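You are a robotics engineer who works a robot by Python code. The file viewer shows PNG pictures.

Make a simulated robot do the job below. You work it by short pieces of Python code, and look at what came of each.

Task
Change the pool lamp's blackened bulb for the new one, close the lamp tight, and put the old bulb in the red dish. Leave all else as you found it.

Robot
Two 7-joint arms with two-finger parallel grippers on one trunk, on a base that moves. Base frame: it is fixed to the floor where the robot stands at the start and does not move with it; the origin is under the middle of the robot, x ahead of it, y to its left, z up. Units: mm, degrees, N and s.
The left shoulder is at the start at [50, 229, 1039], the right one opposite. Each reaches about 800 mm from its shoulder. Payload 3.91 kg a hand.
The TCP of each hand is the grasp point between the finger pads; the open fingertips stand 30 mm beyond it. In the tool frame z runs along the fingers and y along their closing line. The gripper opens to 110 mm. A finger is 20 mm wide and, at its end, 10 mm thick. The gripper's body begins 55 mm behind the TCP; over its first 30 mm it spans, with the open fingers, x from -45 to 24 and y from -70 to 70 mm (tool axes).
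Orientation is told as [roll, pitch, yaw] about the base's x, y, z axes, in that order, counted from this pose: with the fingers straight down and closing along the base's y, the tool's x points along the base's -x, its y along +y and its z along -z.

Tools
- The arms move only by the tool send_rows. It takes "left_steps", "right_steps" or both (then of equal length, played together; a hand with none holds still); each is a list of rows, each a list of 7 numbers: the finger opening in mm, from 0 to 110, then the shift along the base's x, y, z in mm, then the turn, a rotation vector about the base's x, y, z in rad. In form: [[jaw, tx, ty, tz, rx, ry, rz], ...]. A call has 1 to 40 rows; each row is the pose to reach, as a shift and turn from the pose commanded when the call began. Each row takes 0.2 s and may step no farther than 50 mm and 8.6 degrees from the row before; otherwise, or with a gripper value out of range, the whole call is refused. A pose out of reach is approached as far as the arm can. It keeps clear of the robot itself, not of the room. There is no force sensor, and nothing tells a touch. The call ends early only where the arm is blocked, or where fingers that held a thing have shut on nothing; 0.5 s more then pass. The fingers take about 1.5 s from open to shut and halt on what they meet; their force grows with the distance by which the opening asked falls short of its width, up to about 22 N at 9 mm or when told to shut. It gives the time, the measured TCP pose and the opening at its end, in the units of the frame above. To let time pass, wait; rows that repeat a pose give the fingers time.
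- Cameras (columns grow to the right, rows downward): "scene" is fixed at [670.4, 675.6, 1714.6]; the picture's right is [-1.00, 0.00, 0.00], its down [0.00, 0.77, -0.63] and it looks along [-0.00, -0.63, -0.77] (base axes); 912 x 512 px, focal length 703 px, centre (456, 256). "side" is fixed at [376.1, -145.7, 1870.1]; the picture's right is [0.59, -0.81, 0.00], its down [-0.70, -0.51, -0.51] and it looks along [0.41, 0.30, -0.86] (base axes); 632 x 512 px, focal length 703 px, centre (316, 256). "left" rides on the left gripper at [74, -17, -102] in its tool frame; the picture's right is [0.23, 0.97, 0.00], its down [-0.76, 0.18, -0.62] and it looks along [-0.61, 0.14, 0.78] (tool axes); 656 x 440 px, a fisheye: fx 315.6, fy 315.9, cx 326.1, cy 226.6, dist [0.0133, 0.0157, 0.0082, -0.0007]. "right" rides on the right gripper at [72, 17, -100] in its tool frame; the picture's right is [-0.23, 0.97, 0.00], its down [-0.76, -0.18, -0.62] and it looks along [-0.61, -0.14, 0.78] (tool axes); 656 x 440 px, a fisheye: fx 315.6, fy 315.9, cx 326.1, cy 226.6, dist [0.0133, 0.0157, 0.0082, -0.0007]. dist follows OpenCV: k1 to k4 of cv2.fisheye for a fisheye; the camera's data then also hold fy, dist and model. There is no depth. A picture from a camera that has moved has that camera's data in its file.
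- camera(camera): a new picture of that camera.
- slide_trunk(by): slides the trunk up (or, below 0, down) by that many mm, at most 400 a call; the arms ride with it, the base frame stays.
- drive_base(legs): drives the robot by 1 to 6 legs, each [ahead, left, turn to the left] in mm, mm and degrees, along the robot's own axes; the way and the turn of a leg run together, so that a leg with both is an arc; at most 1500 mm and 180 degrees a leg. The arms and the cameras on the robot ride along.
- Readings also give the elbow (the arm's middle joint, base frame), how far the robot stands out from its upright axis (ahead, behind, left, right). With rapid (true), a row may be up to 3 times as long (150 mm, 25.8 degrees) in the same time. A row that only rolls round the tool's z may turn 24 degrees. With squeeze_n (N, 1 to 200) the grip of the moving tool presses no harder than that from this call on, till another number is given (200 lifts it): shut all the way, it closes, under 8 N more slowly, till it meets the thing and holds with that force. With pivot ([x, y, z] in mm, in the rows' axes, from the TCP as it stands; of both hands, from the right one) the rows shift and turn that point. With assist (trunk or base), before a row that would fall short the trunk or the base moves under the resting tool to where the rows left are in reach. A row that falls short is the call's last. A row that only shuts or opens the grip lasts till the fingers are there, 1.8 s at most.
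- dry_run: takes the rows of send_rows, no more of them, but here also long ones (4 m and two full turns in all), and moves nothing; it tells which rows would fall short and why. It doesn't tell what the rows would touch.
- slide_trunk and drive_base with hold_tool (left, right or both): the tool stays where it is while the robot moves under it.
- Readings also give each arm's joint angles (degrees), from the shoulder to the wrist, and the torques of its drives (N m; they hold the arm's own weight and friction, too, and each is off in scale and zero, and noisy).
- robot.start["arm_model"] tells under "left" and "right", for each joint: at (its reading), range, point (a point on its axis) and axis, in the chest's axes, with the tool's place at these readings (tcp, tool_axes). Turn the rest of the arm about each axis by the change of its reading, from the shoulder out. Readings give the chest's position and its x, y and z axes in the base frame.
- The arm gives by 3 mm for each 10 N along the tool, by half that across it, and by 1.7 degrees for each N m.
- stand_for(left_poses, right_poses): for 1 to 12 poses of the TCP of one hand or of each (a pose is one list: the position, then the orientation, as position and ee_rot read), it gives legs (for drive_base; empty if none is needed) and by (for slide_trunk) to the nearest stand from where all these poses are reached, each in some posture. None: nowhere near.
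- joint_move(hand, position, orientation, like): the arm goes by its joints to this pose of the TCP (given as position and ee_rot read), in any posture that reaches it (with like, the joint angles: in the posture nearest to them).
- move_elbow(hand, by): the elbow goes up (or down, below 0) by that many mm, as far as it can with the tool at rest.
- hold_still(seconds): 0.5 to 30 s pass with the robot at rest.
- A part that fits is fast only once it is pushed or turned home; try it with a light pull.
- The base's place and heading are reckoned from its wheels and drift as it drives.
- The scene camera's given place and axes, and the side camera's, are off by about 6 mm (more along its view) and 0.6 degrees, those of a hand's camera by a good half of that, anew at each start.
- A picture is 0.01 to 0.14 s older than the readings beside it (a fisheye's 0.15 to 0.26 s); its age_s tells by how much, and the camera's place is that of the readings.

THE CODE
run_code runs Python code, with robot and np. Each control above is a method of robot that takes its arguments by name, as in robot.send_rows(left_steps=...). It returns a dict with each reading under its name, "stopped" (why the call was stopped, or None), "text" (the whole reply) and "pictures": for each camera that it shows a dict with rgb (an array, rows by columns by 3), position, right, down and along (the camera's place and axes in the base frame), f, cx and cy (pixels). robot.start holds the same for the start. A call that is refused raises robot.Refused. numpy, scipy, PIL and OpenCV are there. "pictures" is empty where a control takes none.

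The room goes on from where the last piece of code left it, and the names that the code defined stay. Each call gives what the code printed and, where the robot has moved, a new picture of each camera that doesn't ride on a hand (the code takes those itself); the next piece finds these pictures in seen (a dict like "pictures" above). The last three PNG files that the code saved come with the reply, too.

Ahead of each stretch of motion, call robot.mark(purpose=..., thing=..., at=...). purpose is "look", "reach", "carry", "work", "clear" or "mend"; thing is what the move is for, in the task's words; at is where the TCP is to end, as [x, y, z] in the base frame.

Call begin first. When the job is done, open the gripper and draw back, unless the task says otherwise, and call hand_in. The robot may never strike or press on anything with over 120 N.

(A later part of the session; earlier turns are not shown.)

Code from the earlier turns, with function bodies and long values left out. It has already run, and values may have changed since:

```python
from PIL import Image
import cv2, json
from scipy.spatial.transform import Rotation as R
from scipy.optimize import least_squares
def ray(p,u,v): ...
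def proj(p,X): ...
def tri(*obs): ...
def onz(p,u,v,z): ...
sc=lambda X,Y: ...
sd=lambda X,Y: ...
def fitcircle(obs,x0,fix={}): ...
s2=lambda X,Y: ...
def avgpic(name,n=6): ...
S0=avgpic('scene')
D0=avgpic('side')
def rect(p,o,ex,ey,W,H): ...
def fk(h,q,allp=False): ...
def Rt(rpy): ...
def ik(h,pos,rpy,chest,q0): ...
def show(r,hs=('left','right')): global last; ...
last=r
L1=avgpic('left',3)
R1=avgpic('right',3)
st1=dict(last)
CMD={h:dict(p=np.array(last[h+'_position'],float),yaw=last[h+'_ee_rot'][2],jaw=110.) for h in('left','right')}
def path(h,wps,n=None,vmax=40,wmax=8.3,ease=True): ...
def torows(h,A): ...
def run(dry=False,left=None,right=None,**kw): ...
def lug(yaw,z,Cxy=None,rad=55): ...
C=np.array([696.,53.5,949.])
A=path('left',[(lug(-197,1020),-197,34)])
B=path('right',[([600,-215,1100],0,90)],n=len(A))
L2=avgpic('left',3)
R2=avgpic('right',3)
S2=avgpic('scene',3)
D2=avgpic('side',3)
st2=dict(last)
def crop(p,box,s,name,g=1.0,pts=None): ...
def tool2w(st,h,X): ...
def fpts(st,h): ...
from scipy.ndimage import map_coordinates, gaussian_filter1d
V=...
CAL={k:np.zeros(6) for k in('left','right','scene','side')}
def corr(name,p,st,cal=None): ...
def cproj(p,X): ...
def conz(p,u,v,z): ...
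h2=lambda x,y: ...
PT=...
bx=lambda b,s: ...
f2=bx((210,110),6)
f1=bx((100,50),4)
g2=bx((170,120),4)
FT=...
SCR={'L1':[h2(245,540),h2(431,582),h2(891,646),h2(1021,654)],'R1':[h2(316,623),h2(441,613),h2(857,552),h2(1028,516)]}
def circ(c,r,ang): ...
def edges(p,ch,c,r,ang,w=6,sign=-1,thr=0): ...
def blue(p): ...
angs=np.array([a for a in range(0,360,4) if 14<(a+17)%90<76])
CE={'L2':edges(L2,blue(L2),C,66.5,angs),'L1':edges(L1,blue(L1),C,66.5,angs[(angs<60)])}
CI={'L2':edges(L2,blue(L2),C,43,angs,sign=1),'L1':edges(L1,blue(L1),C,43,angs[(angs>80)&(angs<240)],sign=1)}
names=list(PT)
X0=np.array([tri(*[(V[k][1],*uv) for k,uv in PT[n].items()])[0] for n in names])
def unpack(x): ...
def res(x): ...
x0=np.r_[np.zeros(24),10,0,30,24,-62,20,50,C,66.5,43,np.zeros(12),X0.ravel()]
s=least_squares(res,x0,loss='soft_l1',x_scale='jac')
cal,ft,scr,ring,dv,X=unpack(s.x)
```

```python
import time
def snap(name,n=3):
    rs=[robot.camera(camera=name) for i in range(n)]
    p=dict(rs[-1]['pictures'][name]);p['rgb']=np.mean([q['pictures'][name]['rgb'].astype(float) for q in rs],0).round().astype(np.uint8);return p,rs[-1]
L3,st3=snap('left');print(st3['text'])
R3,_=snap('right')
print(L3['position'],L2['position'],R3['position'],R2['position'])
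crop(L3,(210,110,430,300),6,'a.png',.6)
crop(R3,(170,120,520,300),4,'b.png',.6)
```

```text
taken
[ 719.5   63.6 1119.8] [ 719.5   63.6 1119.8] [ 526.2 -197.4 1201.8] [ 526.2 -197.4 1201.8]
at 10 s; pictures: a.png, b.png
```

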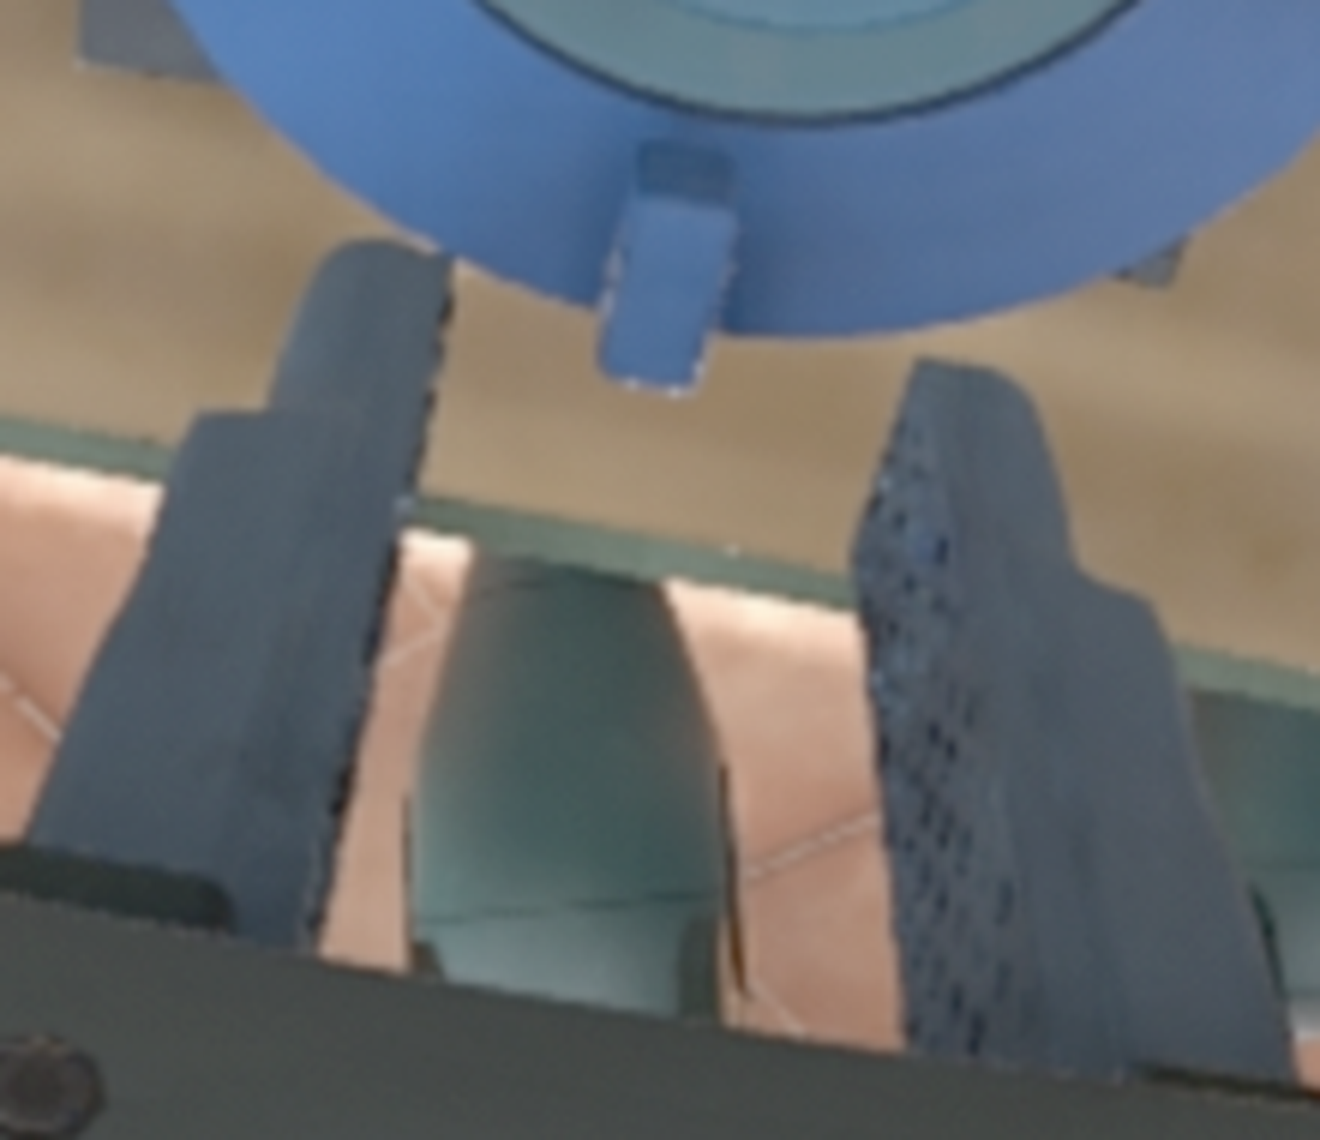

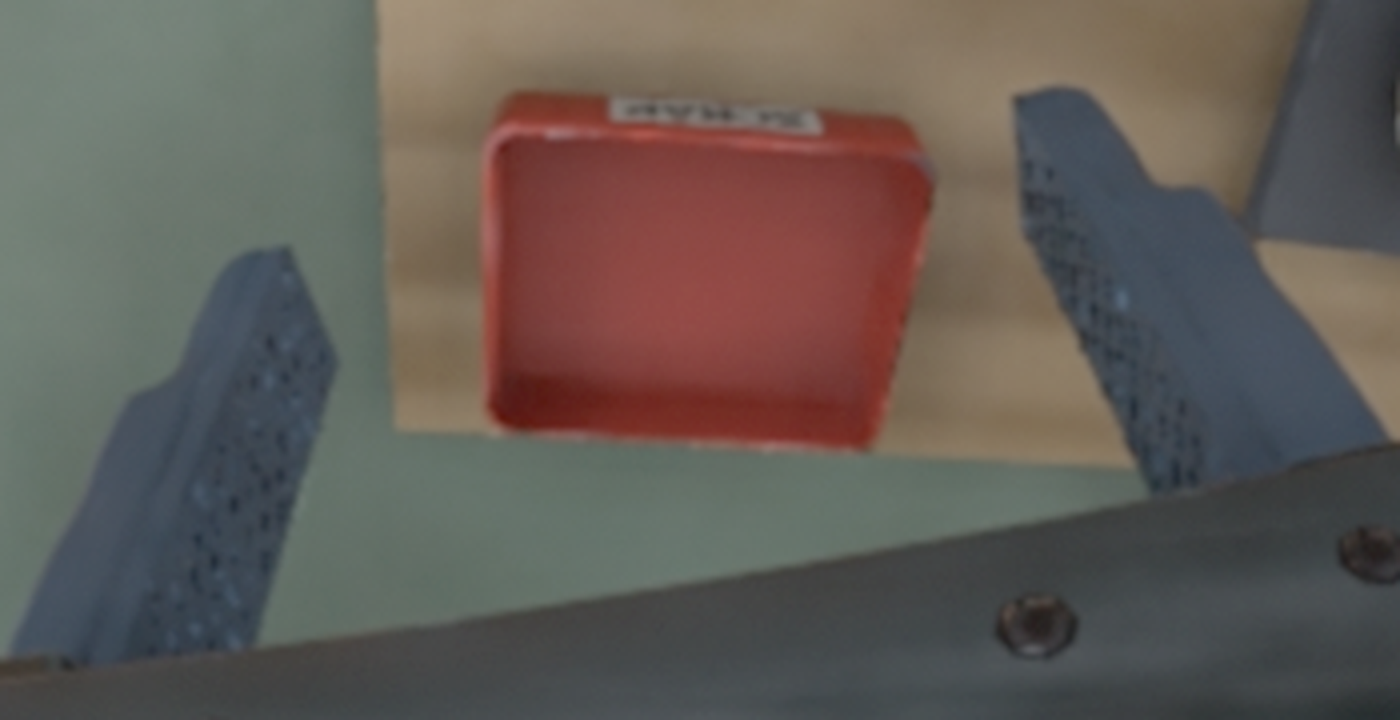

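```python
print(s.fun[:46])
def res2(x,pr,rr,fi):
    cal,ft,scr,ring,dv,X=unpack(x[:-8]);cams={k:corr(*v,cal) for k,v in V.items()};o=[]
    for k in ['L1','L2','R1','R2']:
        e=x[-8:-4] if k[0]=='L' else x[-4:]
        cams[k]['f']*=1+e[0]/100;cams[k]['fy']*=1+e[0]/100;cams[k]['cx']+=e[1];cams[k]['cy']+=e[2];cams[k]['dist']=cams[k]['dist']+[e[3]/100,0,0,0]
    for k,sx,sy,uv in FT:
        h,_,st=V[k];o+=list((cproj(cams[k],tool2w(st,h,[sx*ft[0],sy*(st[h+'_gripper_width']/2+ft[1]),ft[2]]))[0]-uv)/.7)
    for k,uvs in SCR.items():
        h,_,st=V[k];o+=list(((cproj(cams[k],tool2w(st,h,[[scr[0],y,scr[1]] for y in(-scr[3],-scr[2],scr[2],scr[3])]))-uvs)/1.).ravel())
    for i,k in enumerate(['L1','L2','R1','R2']): cams[k]['position']=cams[k]['position']+dv[i]
    o+=list(dv.ravel()/.6)
    for i,n in enumerate(names):
        for k,uv in PT[n].items(): o+=list((cproj(cams[k],X[i])[0]-uv)/.6)
    for E,rad in((CE,ring[3]),(CI,ring[4])):
        for k,q in E.items():
            for uv in q[::2]: o.append((np.hypot(*(conz(cams[k],*uv,ring[2])[:2]-ring[:2]))-rad)/(.5 if k=='L2' else 1.))
    for k in cal: o+=list(cal[k]/([pr]*3+[rr]*3 if k in('left','right') else [7]*3+[.6]*3))
    o+=list((ft-[10,0,30])/[.7,.7,.5]);o+=[(scr[0]-24)/3];o+=list(x[-8:]/fi)
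    return np.array(o)
for pr,rr,fi in[(6,3,.01),(4,.5,3)]:
    s_=least_squares(res2,np.r_[s.x,np.zeros(8)],args=(pr,rr,fi),x_scale='jac',max_nfev=12)
    print(*unpack(s_.x[:-8])[:4],s_.x[-8:],np.sqrt(np.mean(s_.fun**2)),s_.fun[:46],sep='\n')
```

```text
[-4.88  3.44 -3.01  2.29 -2.24  1.15  0.98 -0.5   0.7  -0.03  0.62 -0.63  1.35 -0.9   0.24 -0.02  0.38 -0.95 -0.07 -0.36  0.38 -0.82 -1.69 -0.36 -0.47  0.63
 -0.67 -0.3   0.3   4.8  -0.05  0.14  0.1   0.04 -0.01 -0.34  0.54 -0.37  0.03  0.81  0.23  0.13  0.3  -0.13 -0.4  -0.05]
{'left': array([-0.66,  0.97, -1.25, -0.12,  0.23, -0.27]), 'right': array([ 1.96, -2.23, -9.94,  0.11,  0.89,  0.22]), 'scene': array([ 0.61, -2.87, -4.74, -0.09, -0.24, -0.08]), 'side': array([ 4.09,  0.24,  2.78,  0.07,  0.25, -0.16])}
[ 9.62  1.19 30.07]
[ 20.51 -62.3   26.16  47.73]
[694.3   53.92 950.81  65.5   42.48]
[ 0.  0. -0.  0.  0.  0. -0. -0.]
0.73980417040751
[-3.75  2.88 -2.51  1.61 -1.74  0.54  1.69 -1.13  1.32 -0.6   1.4  -1.2   2.16 -1.43  0.31 -0.36  0.44 -1.27 -0.36 -0.86  0.21 -1.3  -1.65 -0.66 -0.47  0.33
 -0.9  -0.84  0.2   4.28  0.16  0.22  0.36  0.1   0.29 -0.34  0.8  -0.39  0.36  0.82  0.51  0.11  0.54 -0.24 -0.17 -0.2 ]
{'left': array([-0.51,  1.03, -1.3 ,  0.02,  0.11, -0.18]), 'right': array([  2.23,  -2.21, -10.08,   0.02,   0.82,   0.15]), 'scene': array([ 0.24, -3.64, -4.48, -0.05, -0.26, -0.06]), 'side': array([ 4.12,  0.08,  2.17,  0.07,  0.24, -0.14])}
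[ 9.63  1.21 30.17]
[ 20.7  -62.38  26.14  47.67]
[694.4   53.76 950.64  65.53  42.49]
[-0.07 -0.81  0.38  0.36  0.24  0.61  0.13 -0.18]
0.7536614235172339
[-3.71  2.95 -2.54  1.69 -1.76  0.59  1.83 -1.08  1.51 -0.58  1.29 -1.12  2.02 -1.36  0.26 -0.39  0.39 -1.26 -0.26 -0.9   0.31 -1.32 -1.71 -0.68 -0.52  0.35
 -0.8  -0.87  0.3   4.27  0.07  0.05  0.3  -0.11  0.21 -0.3   0.86 -0.17  0.38  0.92  0.48  0.2   0.47 -0.22 -0.35 -0.17]
at 10 s; pictures: none, as the robot has not moved
```

```python
CAL={k:np.array(v) for k,v in cal.items()}
C=np.array([694.5,53.9,950.])
CMD['left']['p']=CMD['left']['p']+[0.2,1.0,0.5]
def pic(name,n=2):
    return corr(name,avgpic(name,n),last)
def hold(h,jaw): c=CMD[h];return np.array([np.r_[c['p'],c['yaw'],jaw]])
A=path('left',[(lug(-197,982),-197,34)],n=3);A=np.vstack([A,np.r_[A[-1][:4],0]])
r=run(False,A)
L4=pic('left');R4=pic('right');S4=pic('scene');D4=pic('side');st4=last
crop(L4,(0,0,656,440),2,'a.png',.7,np.vstack([circ(C,66,np.arange(0,360,10)),circ(C,43,np.arange(0,360,10)),fpts(last,'left')]));crop(R4,(460,40,656,240),5,'b.png',.7)
```

```text
t 11.7 stopped None
left [640.7, 70.9, 981.8] [0.0, -0.2, 163.0] 9.3 q [88.2, 29.2, -90.9, 110.7, 88.1, -89.0, -115.7] tau [11.68, -0.49, 6.97, 0.06, 0.16, 0.23, -0.06]
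  cmd [641.9  70.  982. ] -197.0 err [-1.2  0.9 -0.2]
at 12 s; pictures: scene, side, a.png, b.png
```

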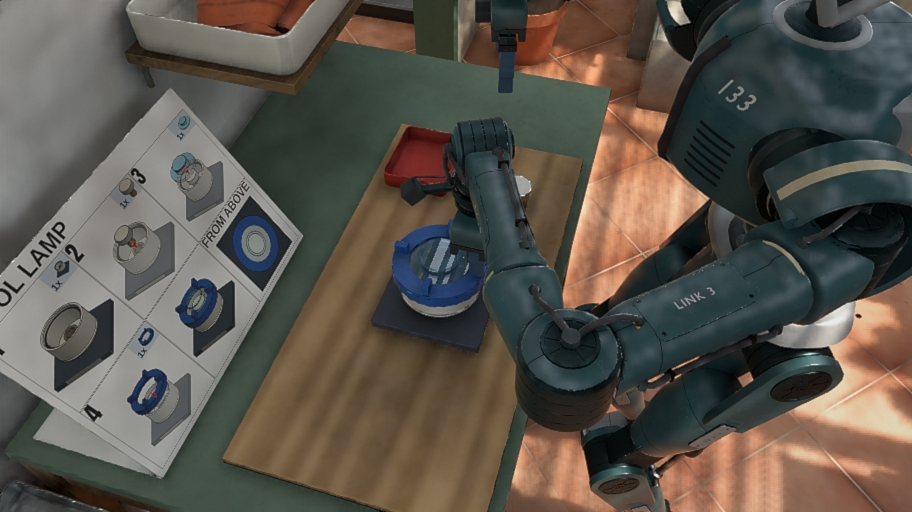

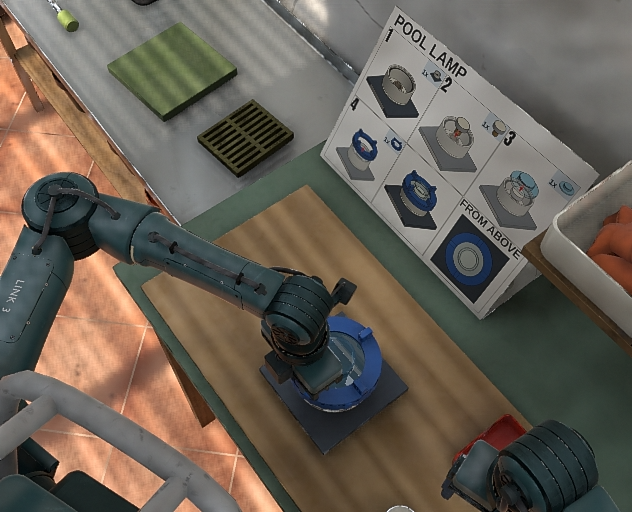

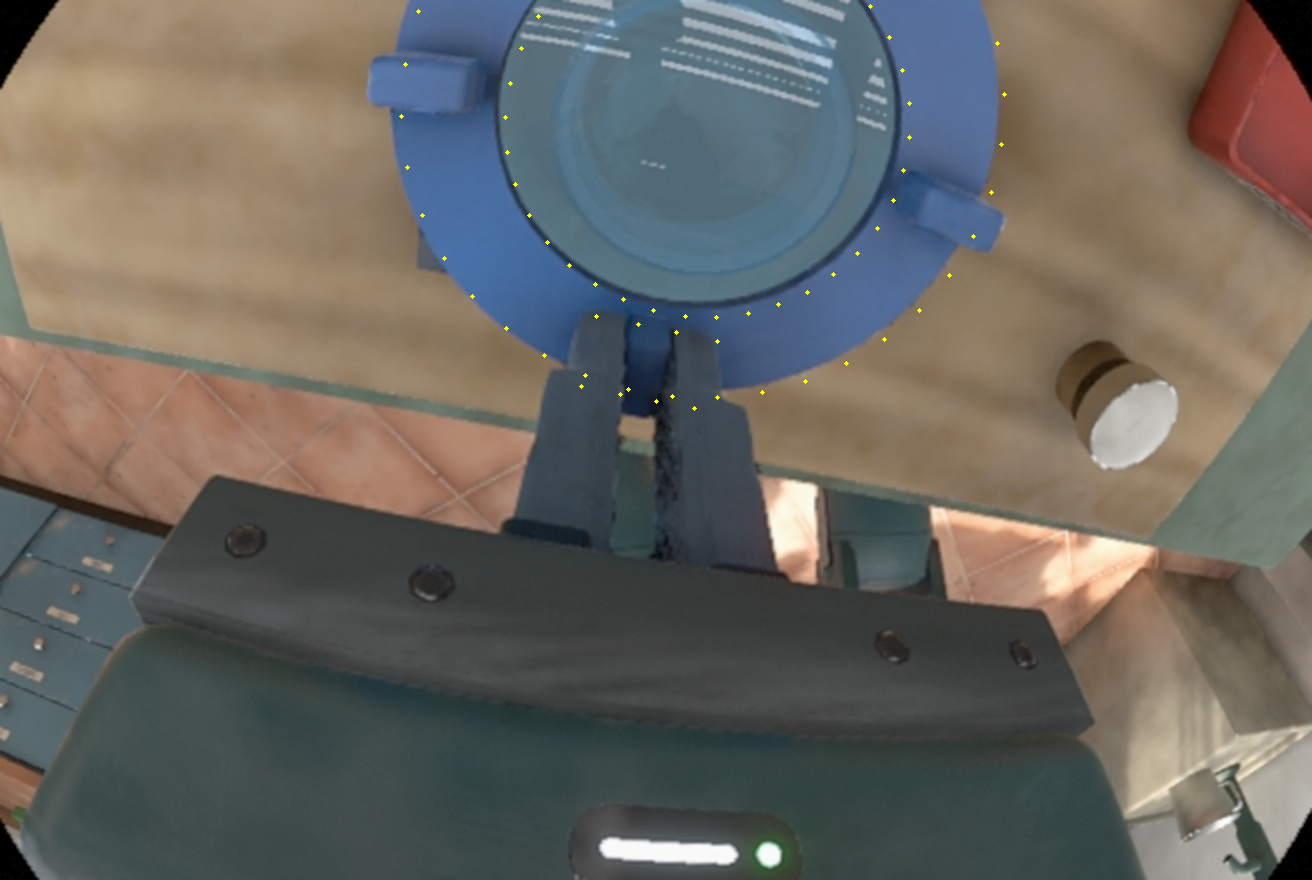

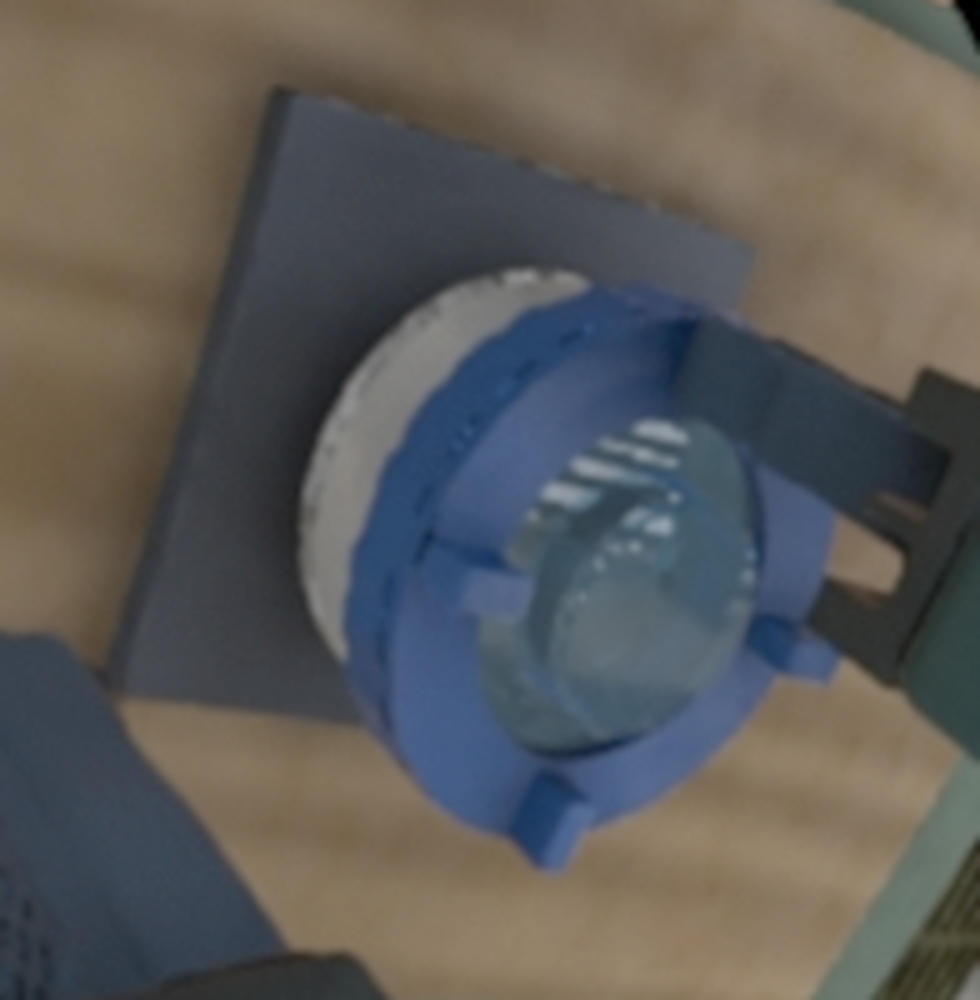

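```python
S0c=corr('scene',S0,None);D0c=corr('side',D0,None)
def plate(ps,x0=(694.5,53.9,-17),dbg=False):
    x=np.array(x0,float)
    for it in range(2):
        obs=[]
        for p in ps:
            a=p['rgb'].astype(float);ch=a[...,0]
            for k in range(4):
                th=np.radians(x[2]+90*k);n=np.array([np.cos(th),np.sin(th)]);t=np.array([-n[1],n[0]])
                z=862 if (p['position'][:2]-x[:2])@n>80 else 875
                for sv in np.arange(-74,75,4):
                    rr=np.arange(72,88,.1);X=np.c_[x[:2]+sv*t+rr[:,None]*n,np.full(len(rr),z)];q=cproj(p,X)
                    col=np.stack([map_coordinates(a[...,c],[q[:,1]-.5,q[:,0]-.5],order=1) for c in range(3)],1)
                    if not(col[-1,0]-col[-1,2]>20 and abs(col[0,2]-col[0,0]-10)<14 and col[0].max()<90): continue
                    i=gaussian_filter1d(col[:,0]-col[:,2],6,order=1).argmax();obs.append((k,X[i,:2]))
        f=lambda y:[ (X-y[:2])@[np.cos(np.radians(y[2]+90*k)),np.sin(np.radians(y[2]+90*k))]-80 for k,X in obs]
        s=least_squares(f,x,loss='soft_l1',f_scale=.5);x=s.x
    return x.round(2),len(obs),round(float(np.median(abs(s.fun))),2)
print(plate([S0c,D0c]),plate([corr('scene',S2,None),corr('side',D2,None)]),plate([S4,D4]))
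for p,st in((L1,st1),(L2,st2),(avgpic('left',1),st4)):
    T=Rt(st['left_ee_rot']);print((p['position']-st['left_position'])@T,p['along']@T*100,p['right']@T*100)
def side_by(ps,box,s,name,g=.8):
    ims=[]
    for p in ps: crop(p,box,s,'t.jpg',g);ims.append(np.array(Image.open('t.jpg')))
    Image.fromarray(np.hstack(ims)).save(name)
side_by([S0,S4],(365,210,515,360),5,'a.png');side_by([D0,D4],(255,305,415,460),5,'b.png')
```

```text
(array([695.88,  53.98, -16.96]), 199, 0.87) (array([695.66,  53.84, -17.19]), 166, 0.92) (array([695.57,  53.82, -17.18]), 160, 0.97)
[  73.46  -16.34 -101.1 ] [-60.68  14.15  78.22] [22.75 97.38  0.03]
[ 74.43 -15.05 -99.36] [-60.73  14.25  78.15] [22.7  97.39 -0.12]
[  75.57  -17.77 -101.56] [-60.68  13.98  78.24] [22.57 97.42  0.09]
at 12 s; pictures: a.png, b.png
```

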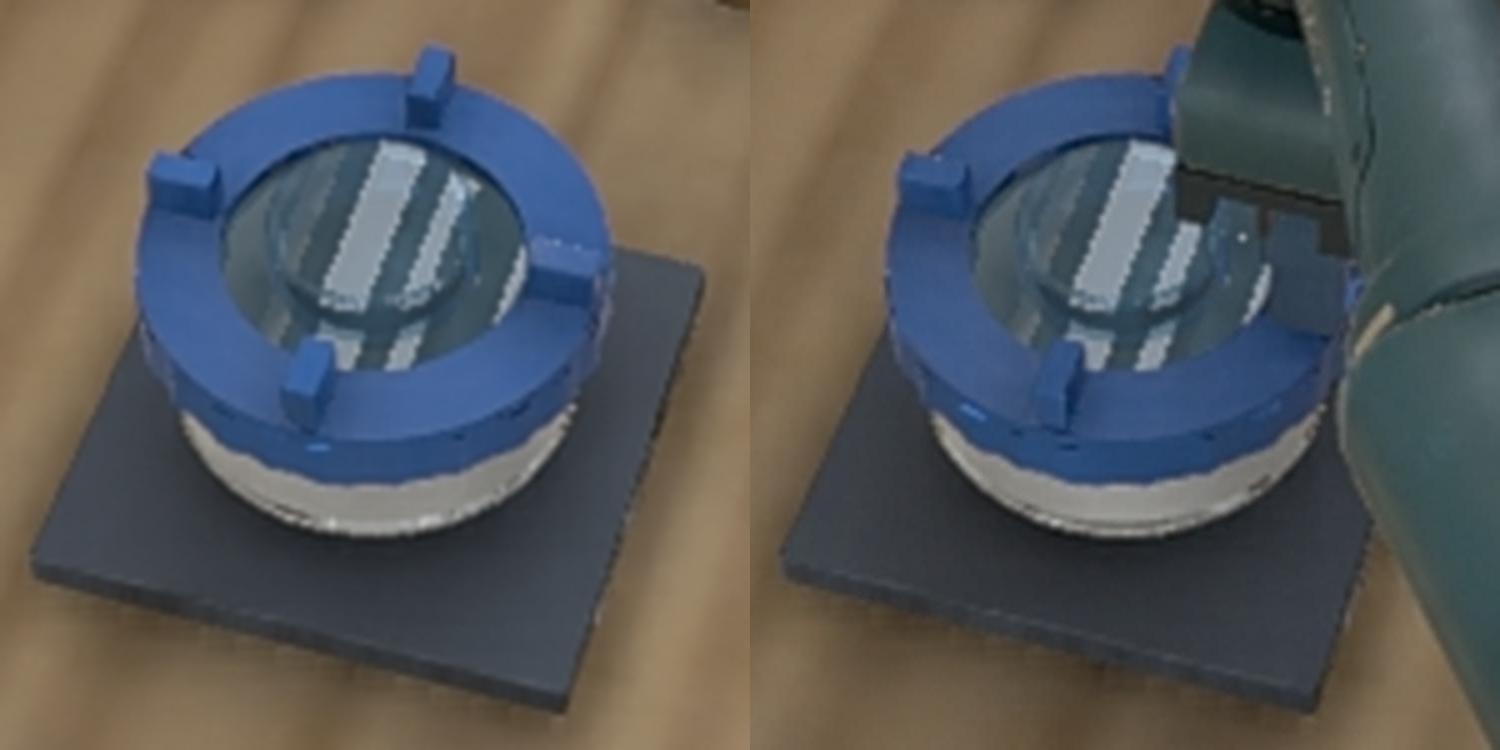

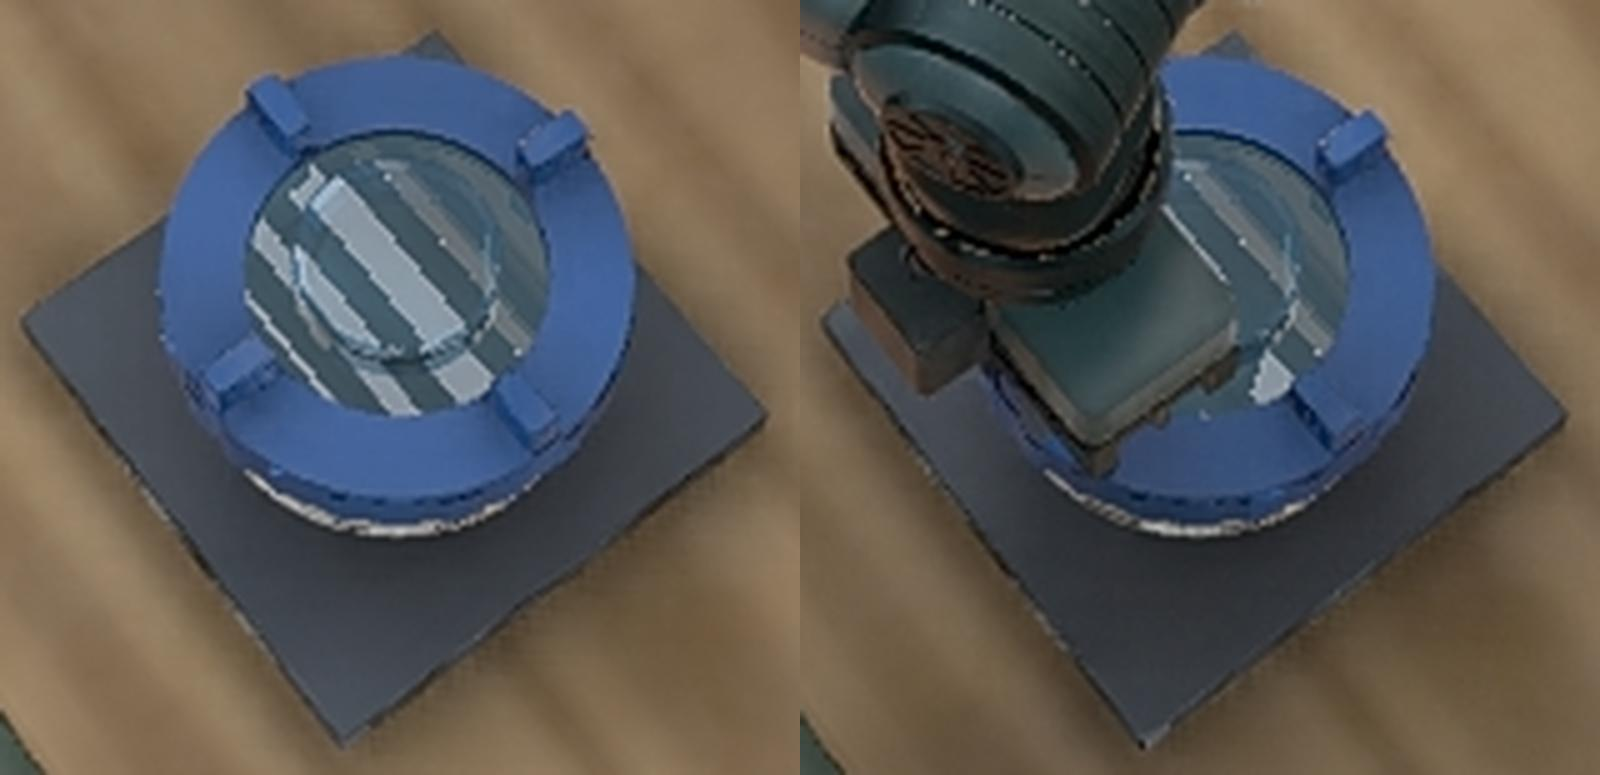

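```python
def orth(r,a):
    a=np.array(a)/np.linalg.norm(a);r=np.array(r)-a*(a@r);r/=np.linalg.norm(r);return np.c_[r,np.cross(a,r),a]
MT={'left':(np.array([74.,-17,-102]),orth([.2266,.974,0],[-.607,.141,.782])),'right':(np.array([72.,17,-100]),orth([-.2266,.974,0],[-.607,-.141,.782]))}
def handpose(h,p,st):
    T1=Rt(st[h+'_ee_rot']);T2=np.c_[p['right'],p['down'],p['along']]@MT[h][1].T
    T=R.from_matrix([T1,T2]).mean().as_matrix()
    return (np.array(st[h+'_position'])+p['position']-T@MT[h][0])/2,T
def mkcam(h,p,pos,T,c):
    q=dict(p);A=T@R.from_rotvec(np.radians(c[3:])).as_matrix()@MT[h][1]
    q['position']=pos+T@(MT[h][0]+c[:3]);q['right'],q['down'],q['along']=A.T;q['tcp']=pos;q['T']=T;q['hand']=h;return q
L4r=avgpic('left',2)
V['L4']=('left',L4r,st4)
HP={k:handpose(*v) for k,v in V.items() if v[2] is not None};print({k:v[0] for k,v in HP.items()})
PT['pl-+']['L4']=h2(417,268);PT['b-+']['L4']=h2(31,328);PT['b--']['L4']=h2(1151,538);PT['bulb']['L4']=h2(1134,423);PT['lug+y']['L4']=h2(419,83);PT['lug-y']['L4']=h2(960,218)
FT+= [('L4',1,-1,h2(630,316)),('L4',1,1,h2(675,327))]
CE['L4']=edges(L4r,blue(L4r),C,66.5,angs[abs(angs-163)>22]);CI['L4']=edges(L4r,blue(L4r),C,43,angs,sign=1)
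HK=list(HP)
def unpack(x):
    cal={k:x[6*i:6*i+6] for i,k in enumerate(CAL)};n=36+6*len(HK);return cal,x[24:27],x[27:31],x[31:36],x[36:n].reshape(-1,6),x[n:].reshape(-1,3)
def res(x):
    cal,ft,scr,ring,dv,X=unpack(x);o=[];cams={k:corr(*V[k],cal) for k in 'SD'}
    for i,k in enumerate(HK): cams[k]=mkcam(V[k][0],V[k][1],HP[k][0]+dv[i,:3],R.from_rotvec(np.radians(dv[i,3:])).as_matrix()@HP[k][1],cal[V[k][0]])
    tc={h:mkcam(h,L1,np.zeros(3),np.eye(3),cal[h]) for h in MT}
    for k,sx,sy,uv in FT:
        h,_,st=V[k];o+=list((cproj(tc[h],[sx*ft[0],sy*(st[h+'_gripper_width']/2+ft[1]),ft[2]])[0]-uv)/.7)
    for k,uvs in SCR.items():
        o+=list(((cproj(tc[V[k][0]],[[scr[0],y,scr[1]] for y in(-scr[3],-scr[2],scr[2],scr[3])])-uvs)/1.).ravel())
    o+=list((dv/([.6]*3+[.06]*3)).ravel())
    for i,n in enumerate(names):
        for k,uv in PT[n].items(): o+=list((cproj(cams[k],X[i])[0]-uv)/.6)
    for E,rad in((CE,ring[3]),(CI,ring[4])):
        for k,q in E.items():
            for uv in q[::2]: o.append((np.hypot(*(conz(cams[k],*uv,ring[2])[:2]-ring[:2]))-rad)/(.5 if k!='L1' else 1.))
    for k in cal: o+=list(cal[k]/([4]*3+[.4]*3 if k in('left','right') else [7]*3+[.6]*3))
    o+=list((ft-[10,0,30])/[.7,.7,.5]);o+=[(scr[0]-24)/3]
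    return np.array(o)
x0=np.r_[s.x[:36],np.zeros(6*len(HK)),X.ravel()]
sb=least_squares(res,x0,loss='soft_l1',x_scale='jac',max_nfev=30);cal,ft,scr,ring,dv,X=unpack(sb.x)
print(cal,ft,scr,ring,dv,sep='\n');print(dict(zip(names,X)));print(np.sqrt(np.mean(sb.fun**2)),sb.fun[:34])
print('sd',np.sqrt(np.diag(np.linalg.inv(sb.jac.T@sb.jac)))[[0,1,2,6,7,8,31,32,33]])
print('ring centre in tool',(ring[:3]-HP['L4'][0]-dv[-1,:3])@HP['L4'][1])
```

```text
{'L1': array([ 561.06,  160.94, 1300.95]), 'L2': array([ 643.49,   70.16, 1019.4 ]), 'R1': array([ 576.03, -127.52, 1247.54]), 'R2': array([ 599.1 , -214.61, 1101.1 ]), 'L4': array([641.58,  71.07, 981.57])}
{'left': array([-0.65,  2.24,  0.15, -0.06,  0.18, -0.33]), 'right': array([ 4.45, -2.32, -9.69,  0.07,  0.64,  0.14]), 'scene': array([-1.29, -1.79, -5.37, -0.12, -0.34, -0.01]), 'side': array([ 2.61,  0.12,  2.49,  0.08,  0.16, -0.11])}
[ 9.63  0.96 30.05]
[ 22.76 -63.22  25.26  46.1 ]
[694.5   54.48 950.33  65.52  42.5 ]
[[-0.33 -0.05  0.2   0.01 -0.   -0.01]
 [ 0.57  0.25 -0.39 -0.03  0.    0.  ]
 [ 0.11  0.1  -0.01  0.01  0.01 -0.02]
 [ 0.15  0.09 -0.01  0.01 -0.    0.02]
 [-0.5  -0.45  0.18  0.01 -0.01 -0.01]]
{'pl--': array([595.89,   1.77, 874.  ]), 'pl-+': array([641.77, 153.48, 875.03]), 'pl++': array([793.29, 107.31, 874.51]), 'b--': array([ 448.13, -245.9 ,  859.88]), 'b-+': array([645.72, 400.58, 861.04]), 'b++': array([969.17, 305.38, 857.39]), 'b+-': array([ 771.14, -345.67,  858.02]), 't--': array([ 366.96, -459.61,  849.23]), 't-+': array([648.56, 472.7 , 847.76]), 'lug-x': array([642.09,  70.67, 964.1 ]), 'lug+y': array([710.61, 106.74, 963.74]), 'lug-y': array([678.41,   1.75, 962.94]), 'bulb': array([ 573.09, -138.17,  899.42])}
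0.6154710909649135 [ 0.58  0.58 -0.32 -0.75  0.37 -1.9   0.39  0.33  0.15  0.86 -0.46  0.03  0.27 -0.13 -0.55  0.39 -0.2  -0.34 -0.53 -0.08  0.   -0.23 -1.11 -0.84  0.11  0.31
  0.03 -0.34  0.83  4.86 -2.32  0.49 -0.75 -0.24]
sd [0.63 0.27 0.79 0.68 0.31 0.81 0.6  0.46 1.11]
ring centre in tool [55.91 -0.19 31.24]
at 12 s; pictures: none, as the robot has not moved
```

```python
CAL={k:np.array(v) for k,v in cal.items()}
C=np.array([694.6,54.5,950.]);RAD=55.9
def pic(name,n=2):
    p=avgpic(name,n)
    if name in MT: return mkcam(name,p,*handpose(name,p,last),CAL[name])
    return corr(name,p,None)
CMD['left']['p']=lug(-197,981.8,rad=RAD)
def arc(y1,z1,step=8.3,jaw=0,ease=True):
    c=CMD['left'];n=int(np.ceil(abs(y1-c['yaw'])/step))+(1 if ease else 0);v=np.ones(n)
    if ease and n>2: v[0]=v[-1]=.5
    f=np.cumsum(v)/v.sum()
    return np.array([np.r_[lug(c['yaw']+(y1-c['yaw'])*a,c['p'][2]+(z1-c['p'][2])*a,rad=RAD),c['yaw']+(y1-c['yaw'])*a,jaw] for a in f])
def lat(h='left',st=None):
    st=st or last;t,T,pts,axs=fk(h,st[h+'_joint angles'],True);tip=t+25*T[:,2]
    J=np.array([np.cross(axs[i],tip-pts[i])/1000 for i in range(7)]);tau=np.array(st[h+'_joint torques'])
    F=np.linalg.solve(J[4:6,:2],tau[4:6]);a=np.radians(st[h+'_ee_rot'][2])
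    print('  push xy',F.round(1),'radial %.1f ccw %.1f'%(F@[np.cos(a),np.sin(a)],F@[-np.sin(a),np.cos(a)]),'J7',tau[6],'rest',(tau[:4]-J[:4,:2]@F).round(2),'Jz',J[:4,2].round(2))
print(plate([pic('scene'),pic('side')]));lat()
robot.mark(purpose='work',thing="pool lamp's ring",at=lug(-167,982,rad=RAD).tolist())
r=run(False,arc(-167,982,step=5));lat()
L5=pic('left');R5=pic('right');S5=pic('scene');D5=pic('side');print(plate([S5,D5]))
crop(L5,(0,0,656,440),2,'a.png',.7,np.vstack([circ(C,65.5,np.arange(0,360,10)),circ(C,42.5,np.arange(0,360,10))]));crop(R5,(460,40,656,240),5,'b.png',.7)
```

```text
(array([695.37,  54.38, -17.11]), 160, 0.81)
  push xy [-0.6 -1.2] radial 0.2 ccw 1.3 J7 -0.06 rest [11.81  0.01  6.81 -0.2 ] Jz [ 0.34 -0.01  0.31  0.01]
t 13.4 stopped None
left [640.0, 43.6, 983.4] [-0.2, -0.1, -167.1] 9.3 q [87.4, 23.9, -89.9, 107.8, 87.5, -90.0, -83.4] tau [11.06, -1.37, 6.89, -0.39, -0.23, 0.52, -0.04]
  cmd [640.1  41.9 982. ] -167.0 err [-0.1  1.7  1.4]
  push xy [ 1.3 -2.3] radial -0.8 ccw 2.5 J7 -0.04 rest [10.76 -0.81  6.31 -0.14] Jz [ 0.34 -0.01  0.31  0.01]
(array([695.45,  54.33, -17.21]), 166, 0.84)
at 13 s; pictures: scene, side, a.png, b.png
```

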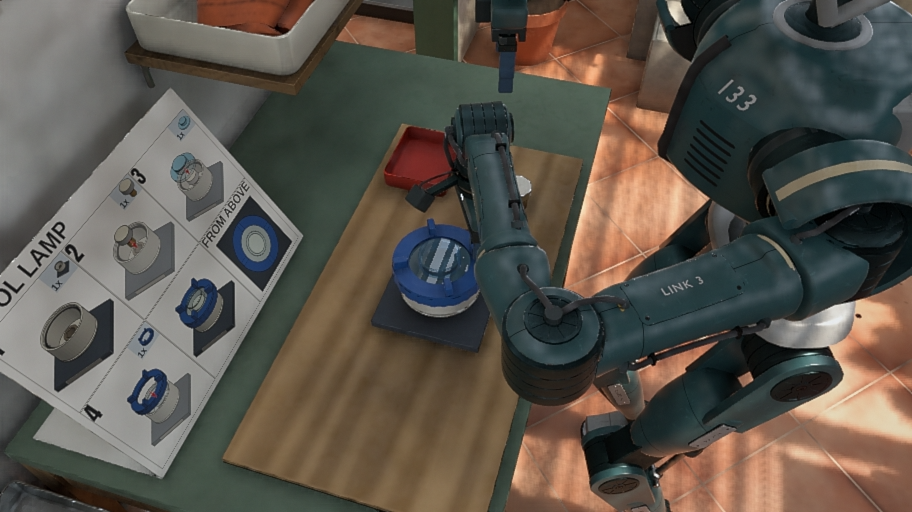

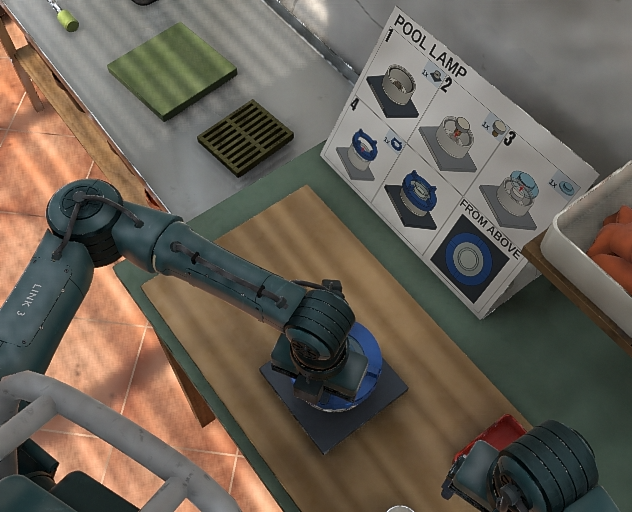

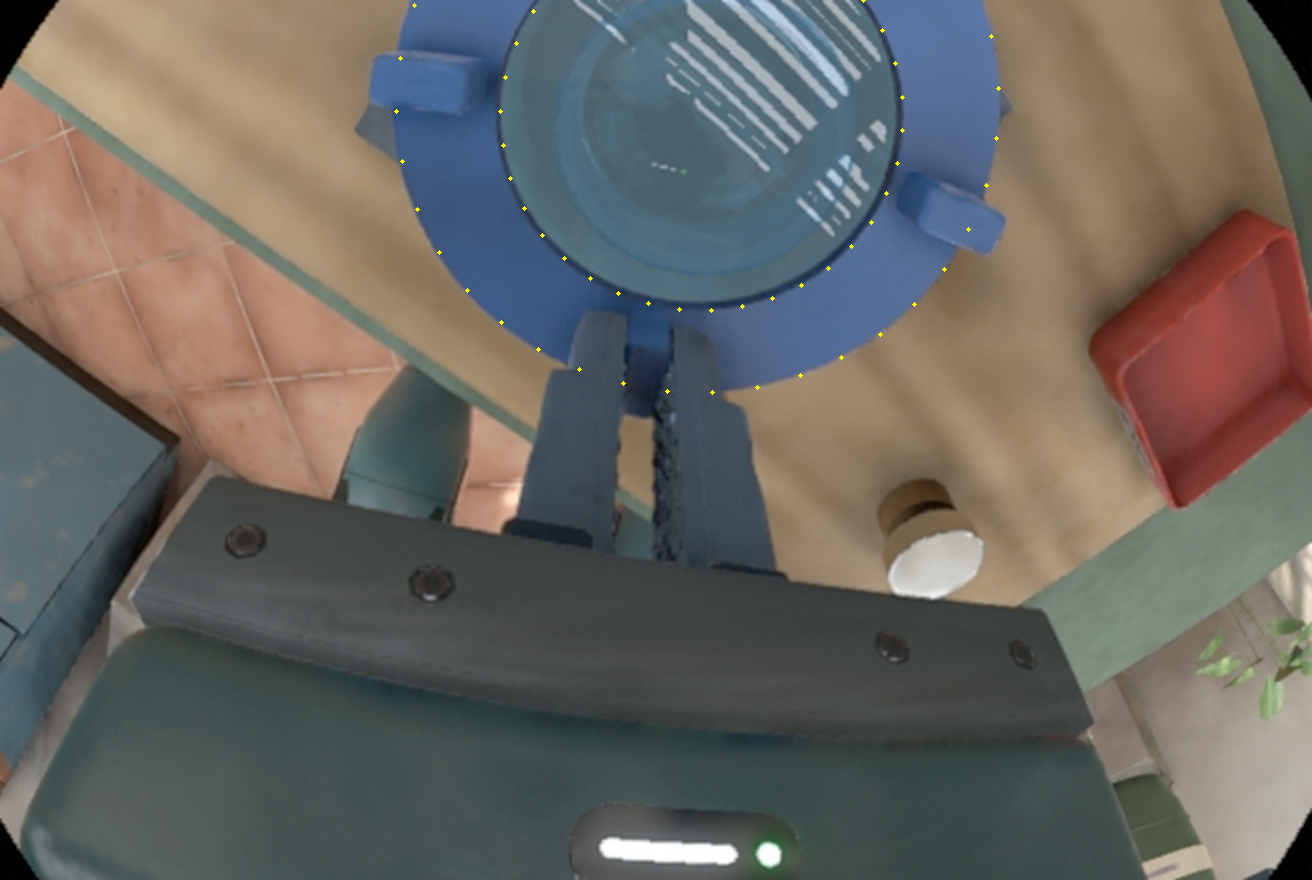

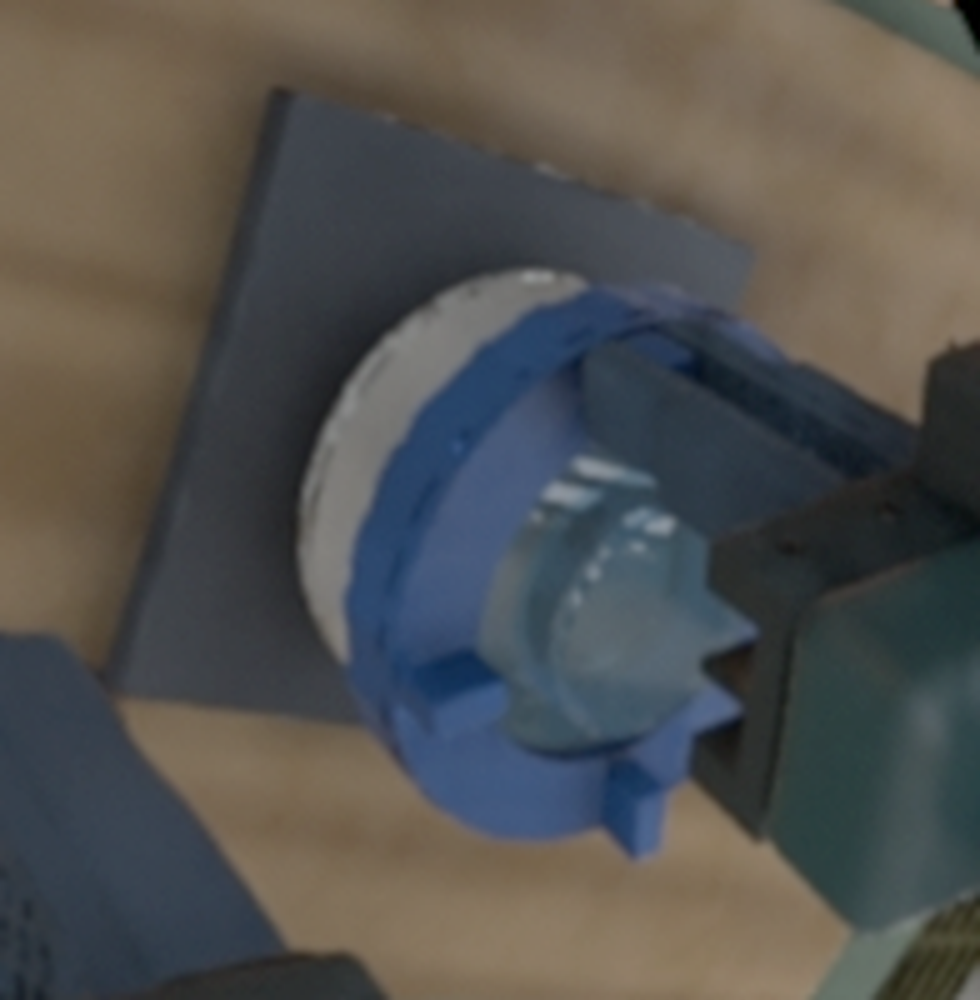

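```python
def bl(p): a=p['rgb'].astype(float);return a[...,2]-a[...,0]
def ringz(p,ang,z0=951,r=65.5):
    q=edges(p,bl(p),[C[0],C[1],z0],r,ang,w=7,thr=.8);zs=[]
    for uv in q: zs.append(least_squares(lambda z:np.hypot(*(conz(p,*uv,z[0])[:2]-C[:2]))-r,[z0]).x[0])
    return (round(float(np.median(zs)),2),len(zs)) if zs else None
aS=np.arange(-100,-35,2);aR=np.arange(-5,50,2)
print([ringz(corr('scene',S0,None),aS),ringz(S5,aS)],[ringz(R5,aR),ringz({**R5,'rgb':R4['rgb']},aR)])
robot.mark(purpose='work',thing="pool lamp's ring",at=lug(-97,985,rad=RAD).tolist())
r=run(False,arc(-97,984.8));lat()
def look_ring():
    global Lx,Rx,Sx,Dx
    Lx=pic('left');Rx=pic('right');Sx=pic('scene');Dx=pic('side');print(plate([Sx,Dx]),'ring z',ringz(Sx,aS,CMD['left']['p'][2]-32),ringz({**R5,'rgb':Rx['rgb']},aR,CMD['left']['p'][2]-32))
    rc=Lx['tcp']+Lx['T']@[55.9,-.2,31.2]
    crop(Lx,(0,0,656,440),2,'a.png',.7,np.vstack([circ(rc,65.5,np.arange(0,360,10)),circ(rc,42.5,np.arange(0,360,10))]));crop(Rx,(460,40,656,240),4,'b.png',.7)
look_ring()
```

```text
[(949.31, 33), (950.12, 28)] [(949.86, 13), (949.72, 25)]
t 15.9 stopped None
left [688.9, -0.8, 982.6] [-0.2, 0.2, -96.9] 9.3 q [86.3, 13.9, -88.3, 91.1, 86.6, -91.2, -20.0] tau [14.55, -1.69, 8.65, 0.19, -0.38, 0.87, -0.08]
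  cmd [687.8  -1.  984.8] -97.0 err [ 1.1  0.2 -2.2]
  push xy [ 2.6 -3.6] radial 3.2 ccw 3.0 J7 -0.08 rest [13.94 -0.86  7.76  0.58] Jz [ 0.39 -0.01  0.32  0.02]
(array([695.49,  54.26, -16.96]), 155, 0.85) ring z (950.88, 23) None
at 16 s; pictures: scene, side, a.png, b.png
```

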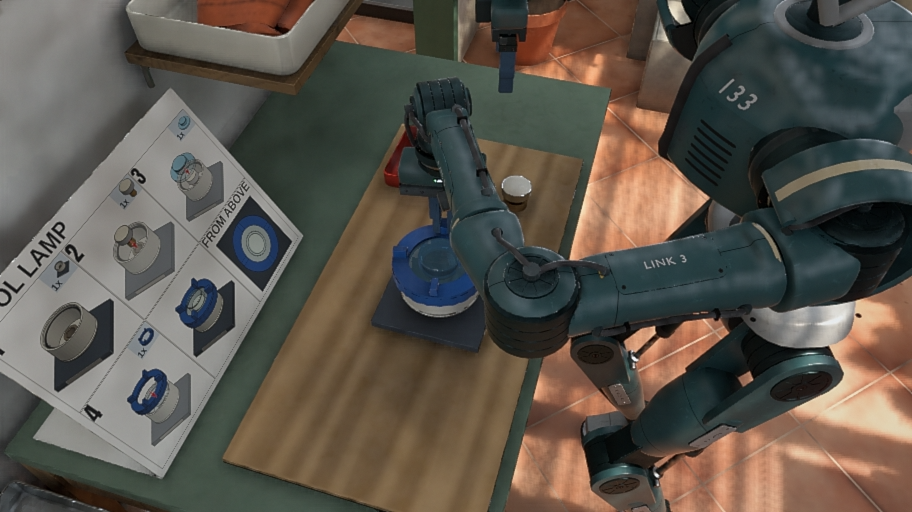

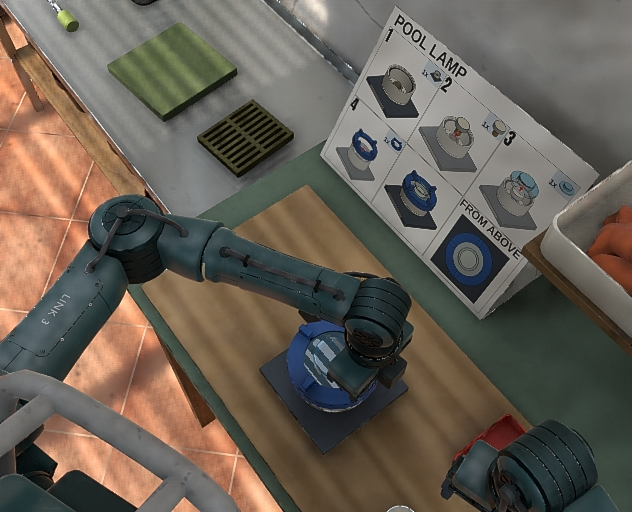

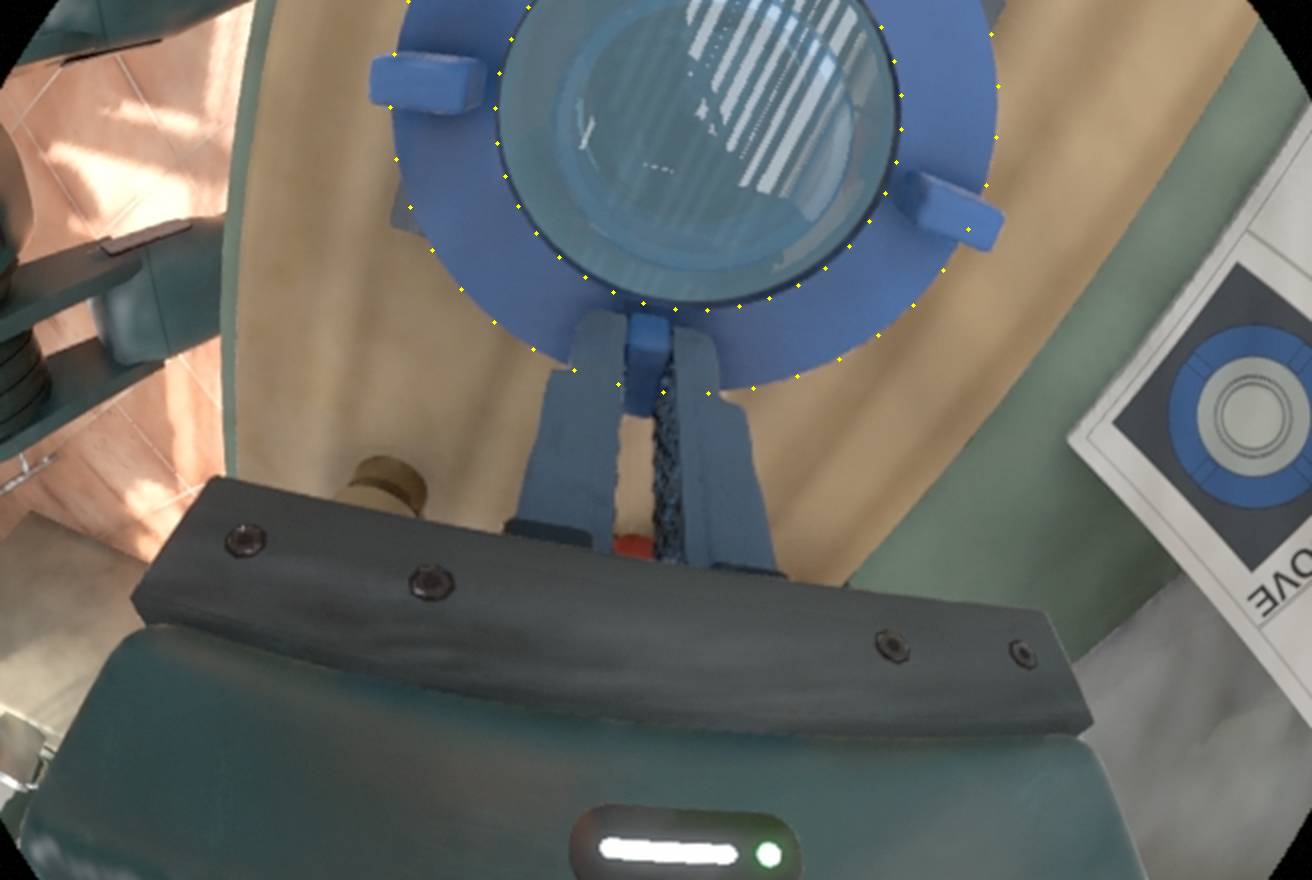

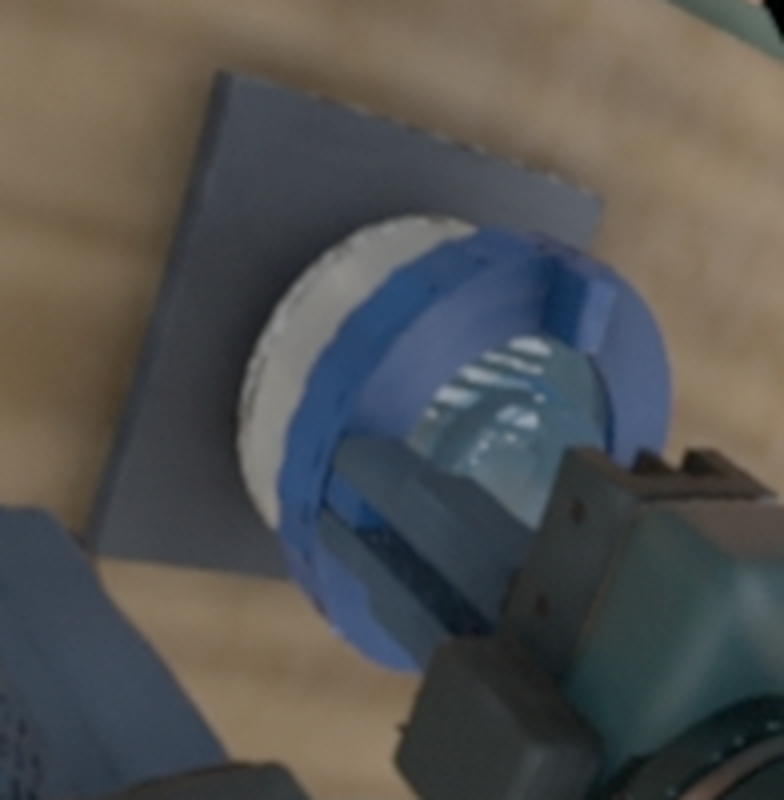

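```python
robot.mark(purpose='work',thing="pool lamp's ring",at=lug(0,986.3,rad=RAD).tolist())
r=run(False,arc(0,986.3));lat();look_ring();print(Lx['tcp'])
```

```text
t 18.8 stopped None
left [751.4, 54.0, 984.5] [-0.1, 0.2, -0.3] 9.6 q [85.6, 18.8, -86.4, 81.8, 85.8, -91.6, 62.3] tau [16.59, -0.22, 9.24, -0.58, -0.27, 0.28, 0.04]
  cmd [750.5  54.5 986.3] 0.0 err [ 0.9 -0.5 -1.8]
  push xy [ 1.7 -0.6] radial 1.7 ccw -0.6 J7 0.04 rest [16.2  -0.25  8.98 -0.26] Jz [ 0.45 -0.01  0.31  0.02]
(array([695.31,  54.22, -17.1 ]), 165, 0.78) ring z (951.8, 7) (952.29, 12)
[751.57  54.2  984.67]
at 19 s; pictures: scene, side, a.png, b.png
```

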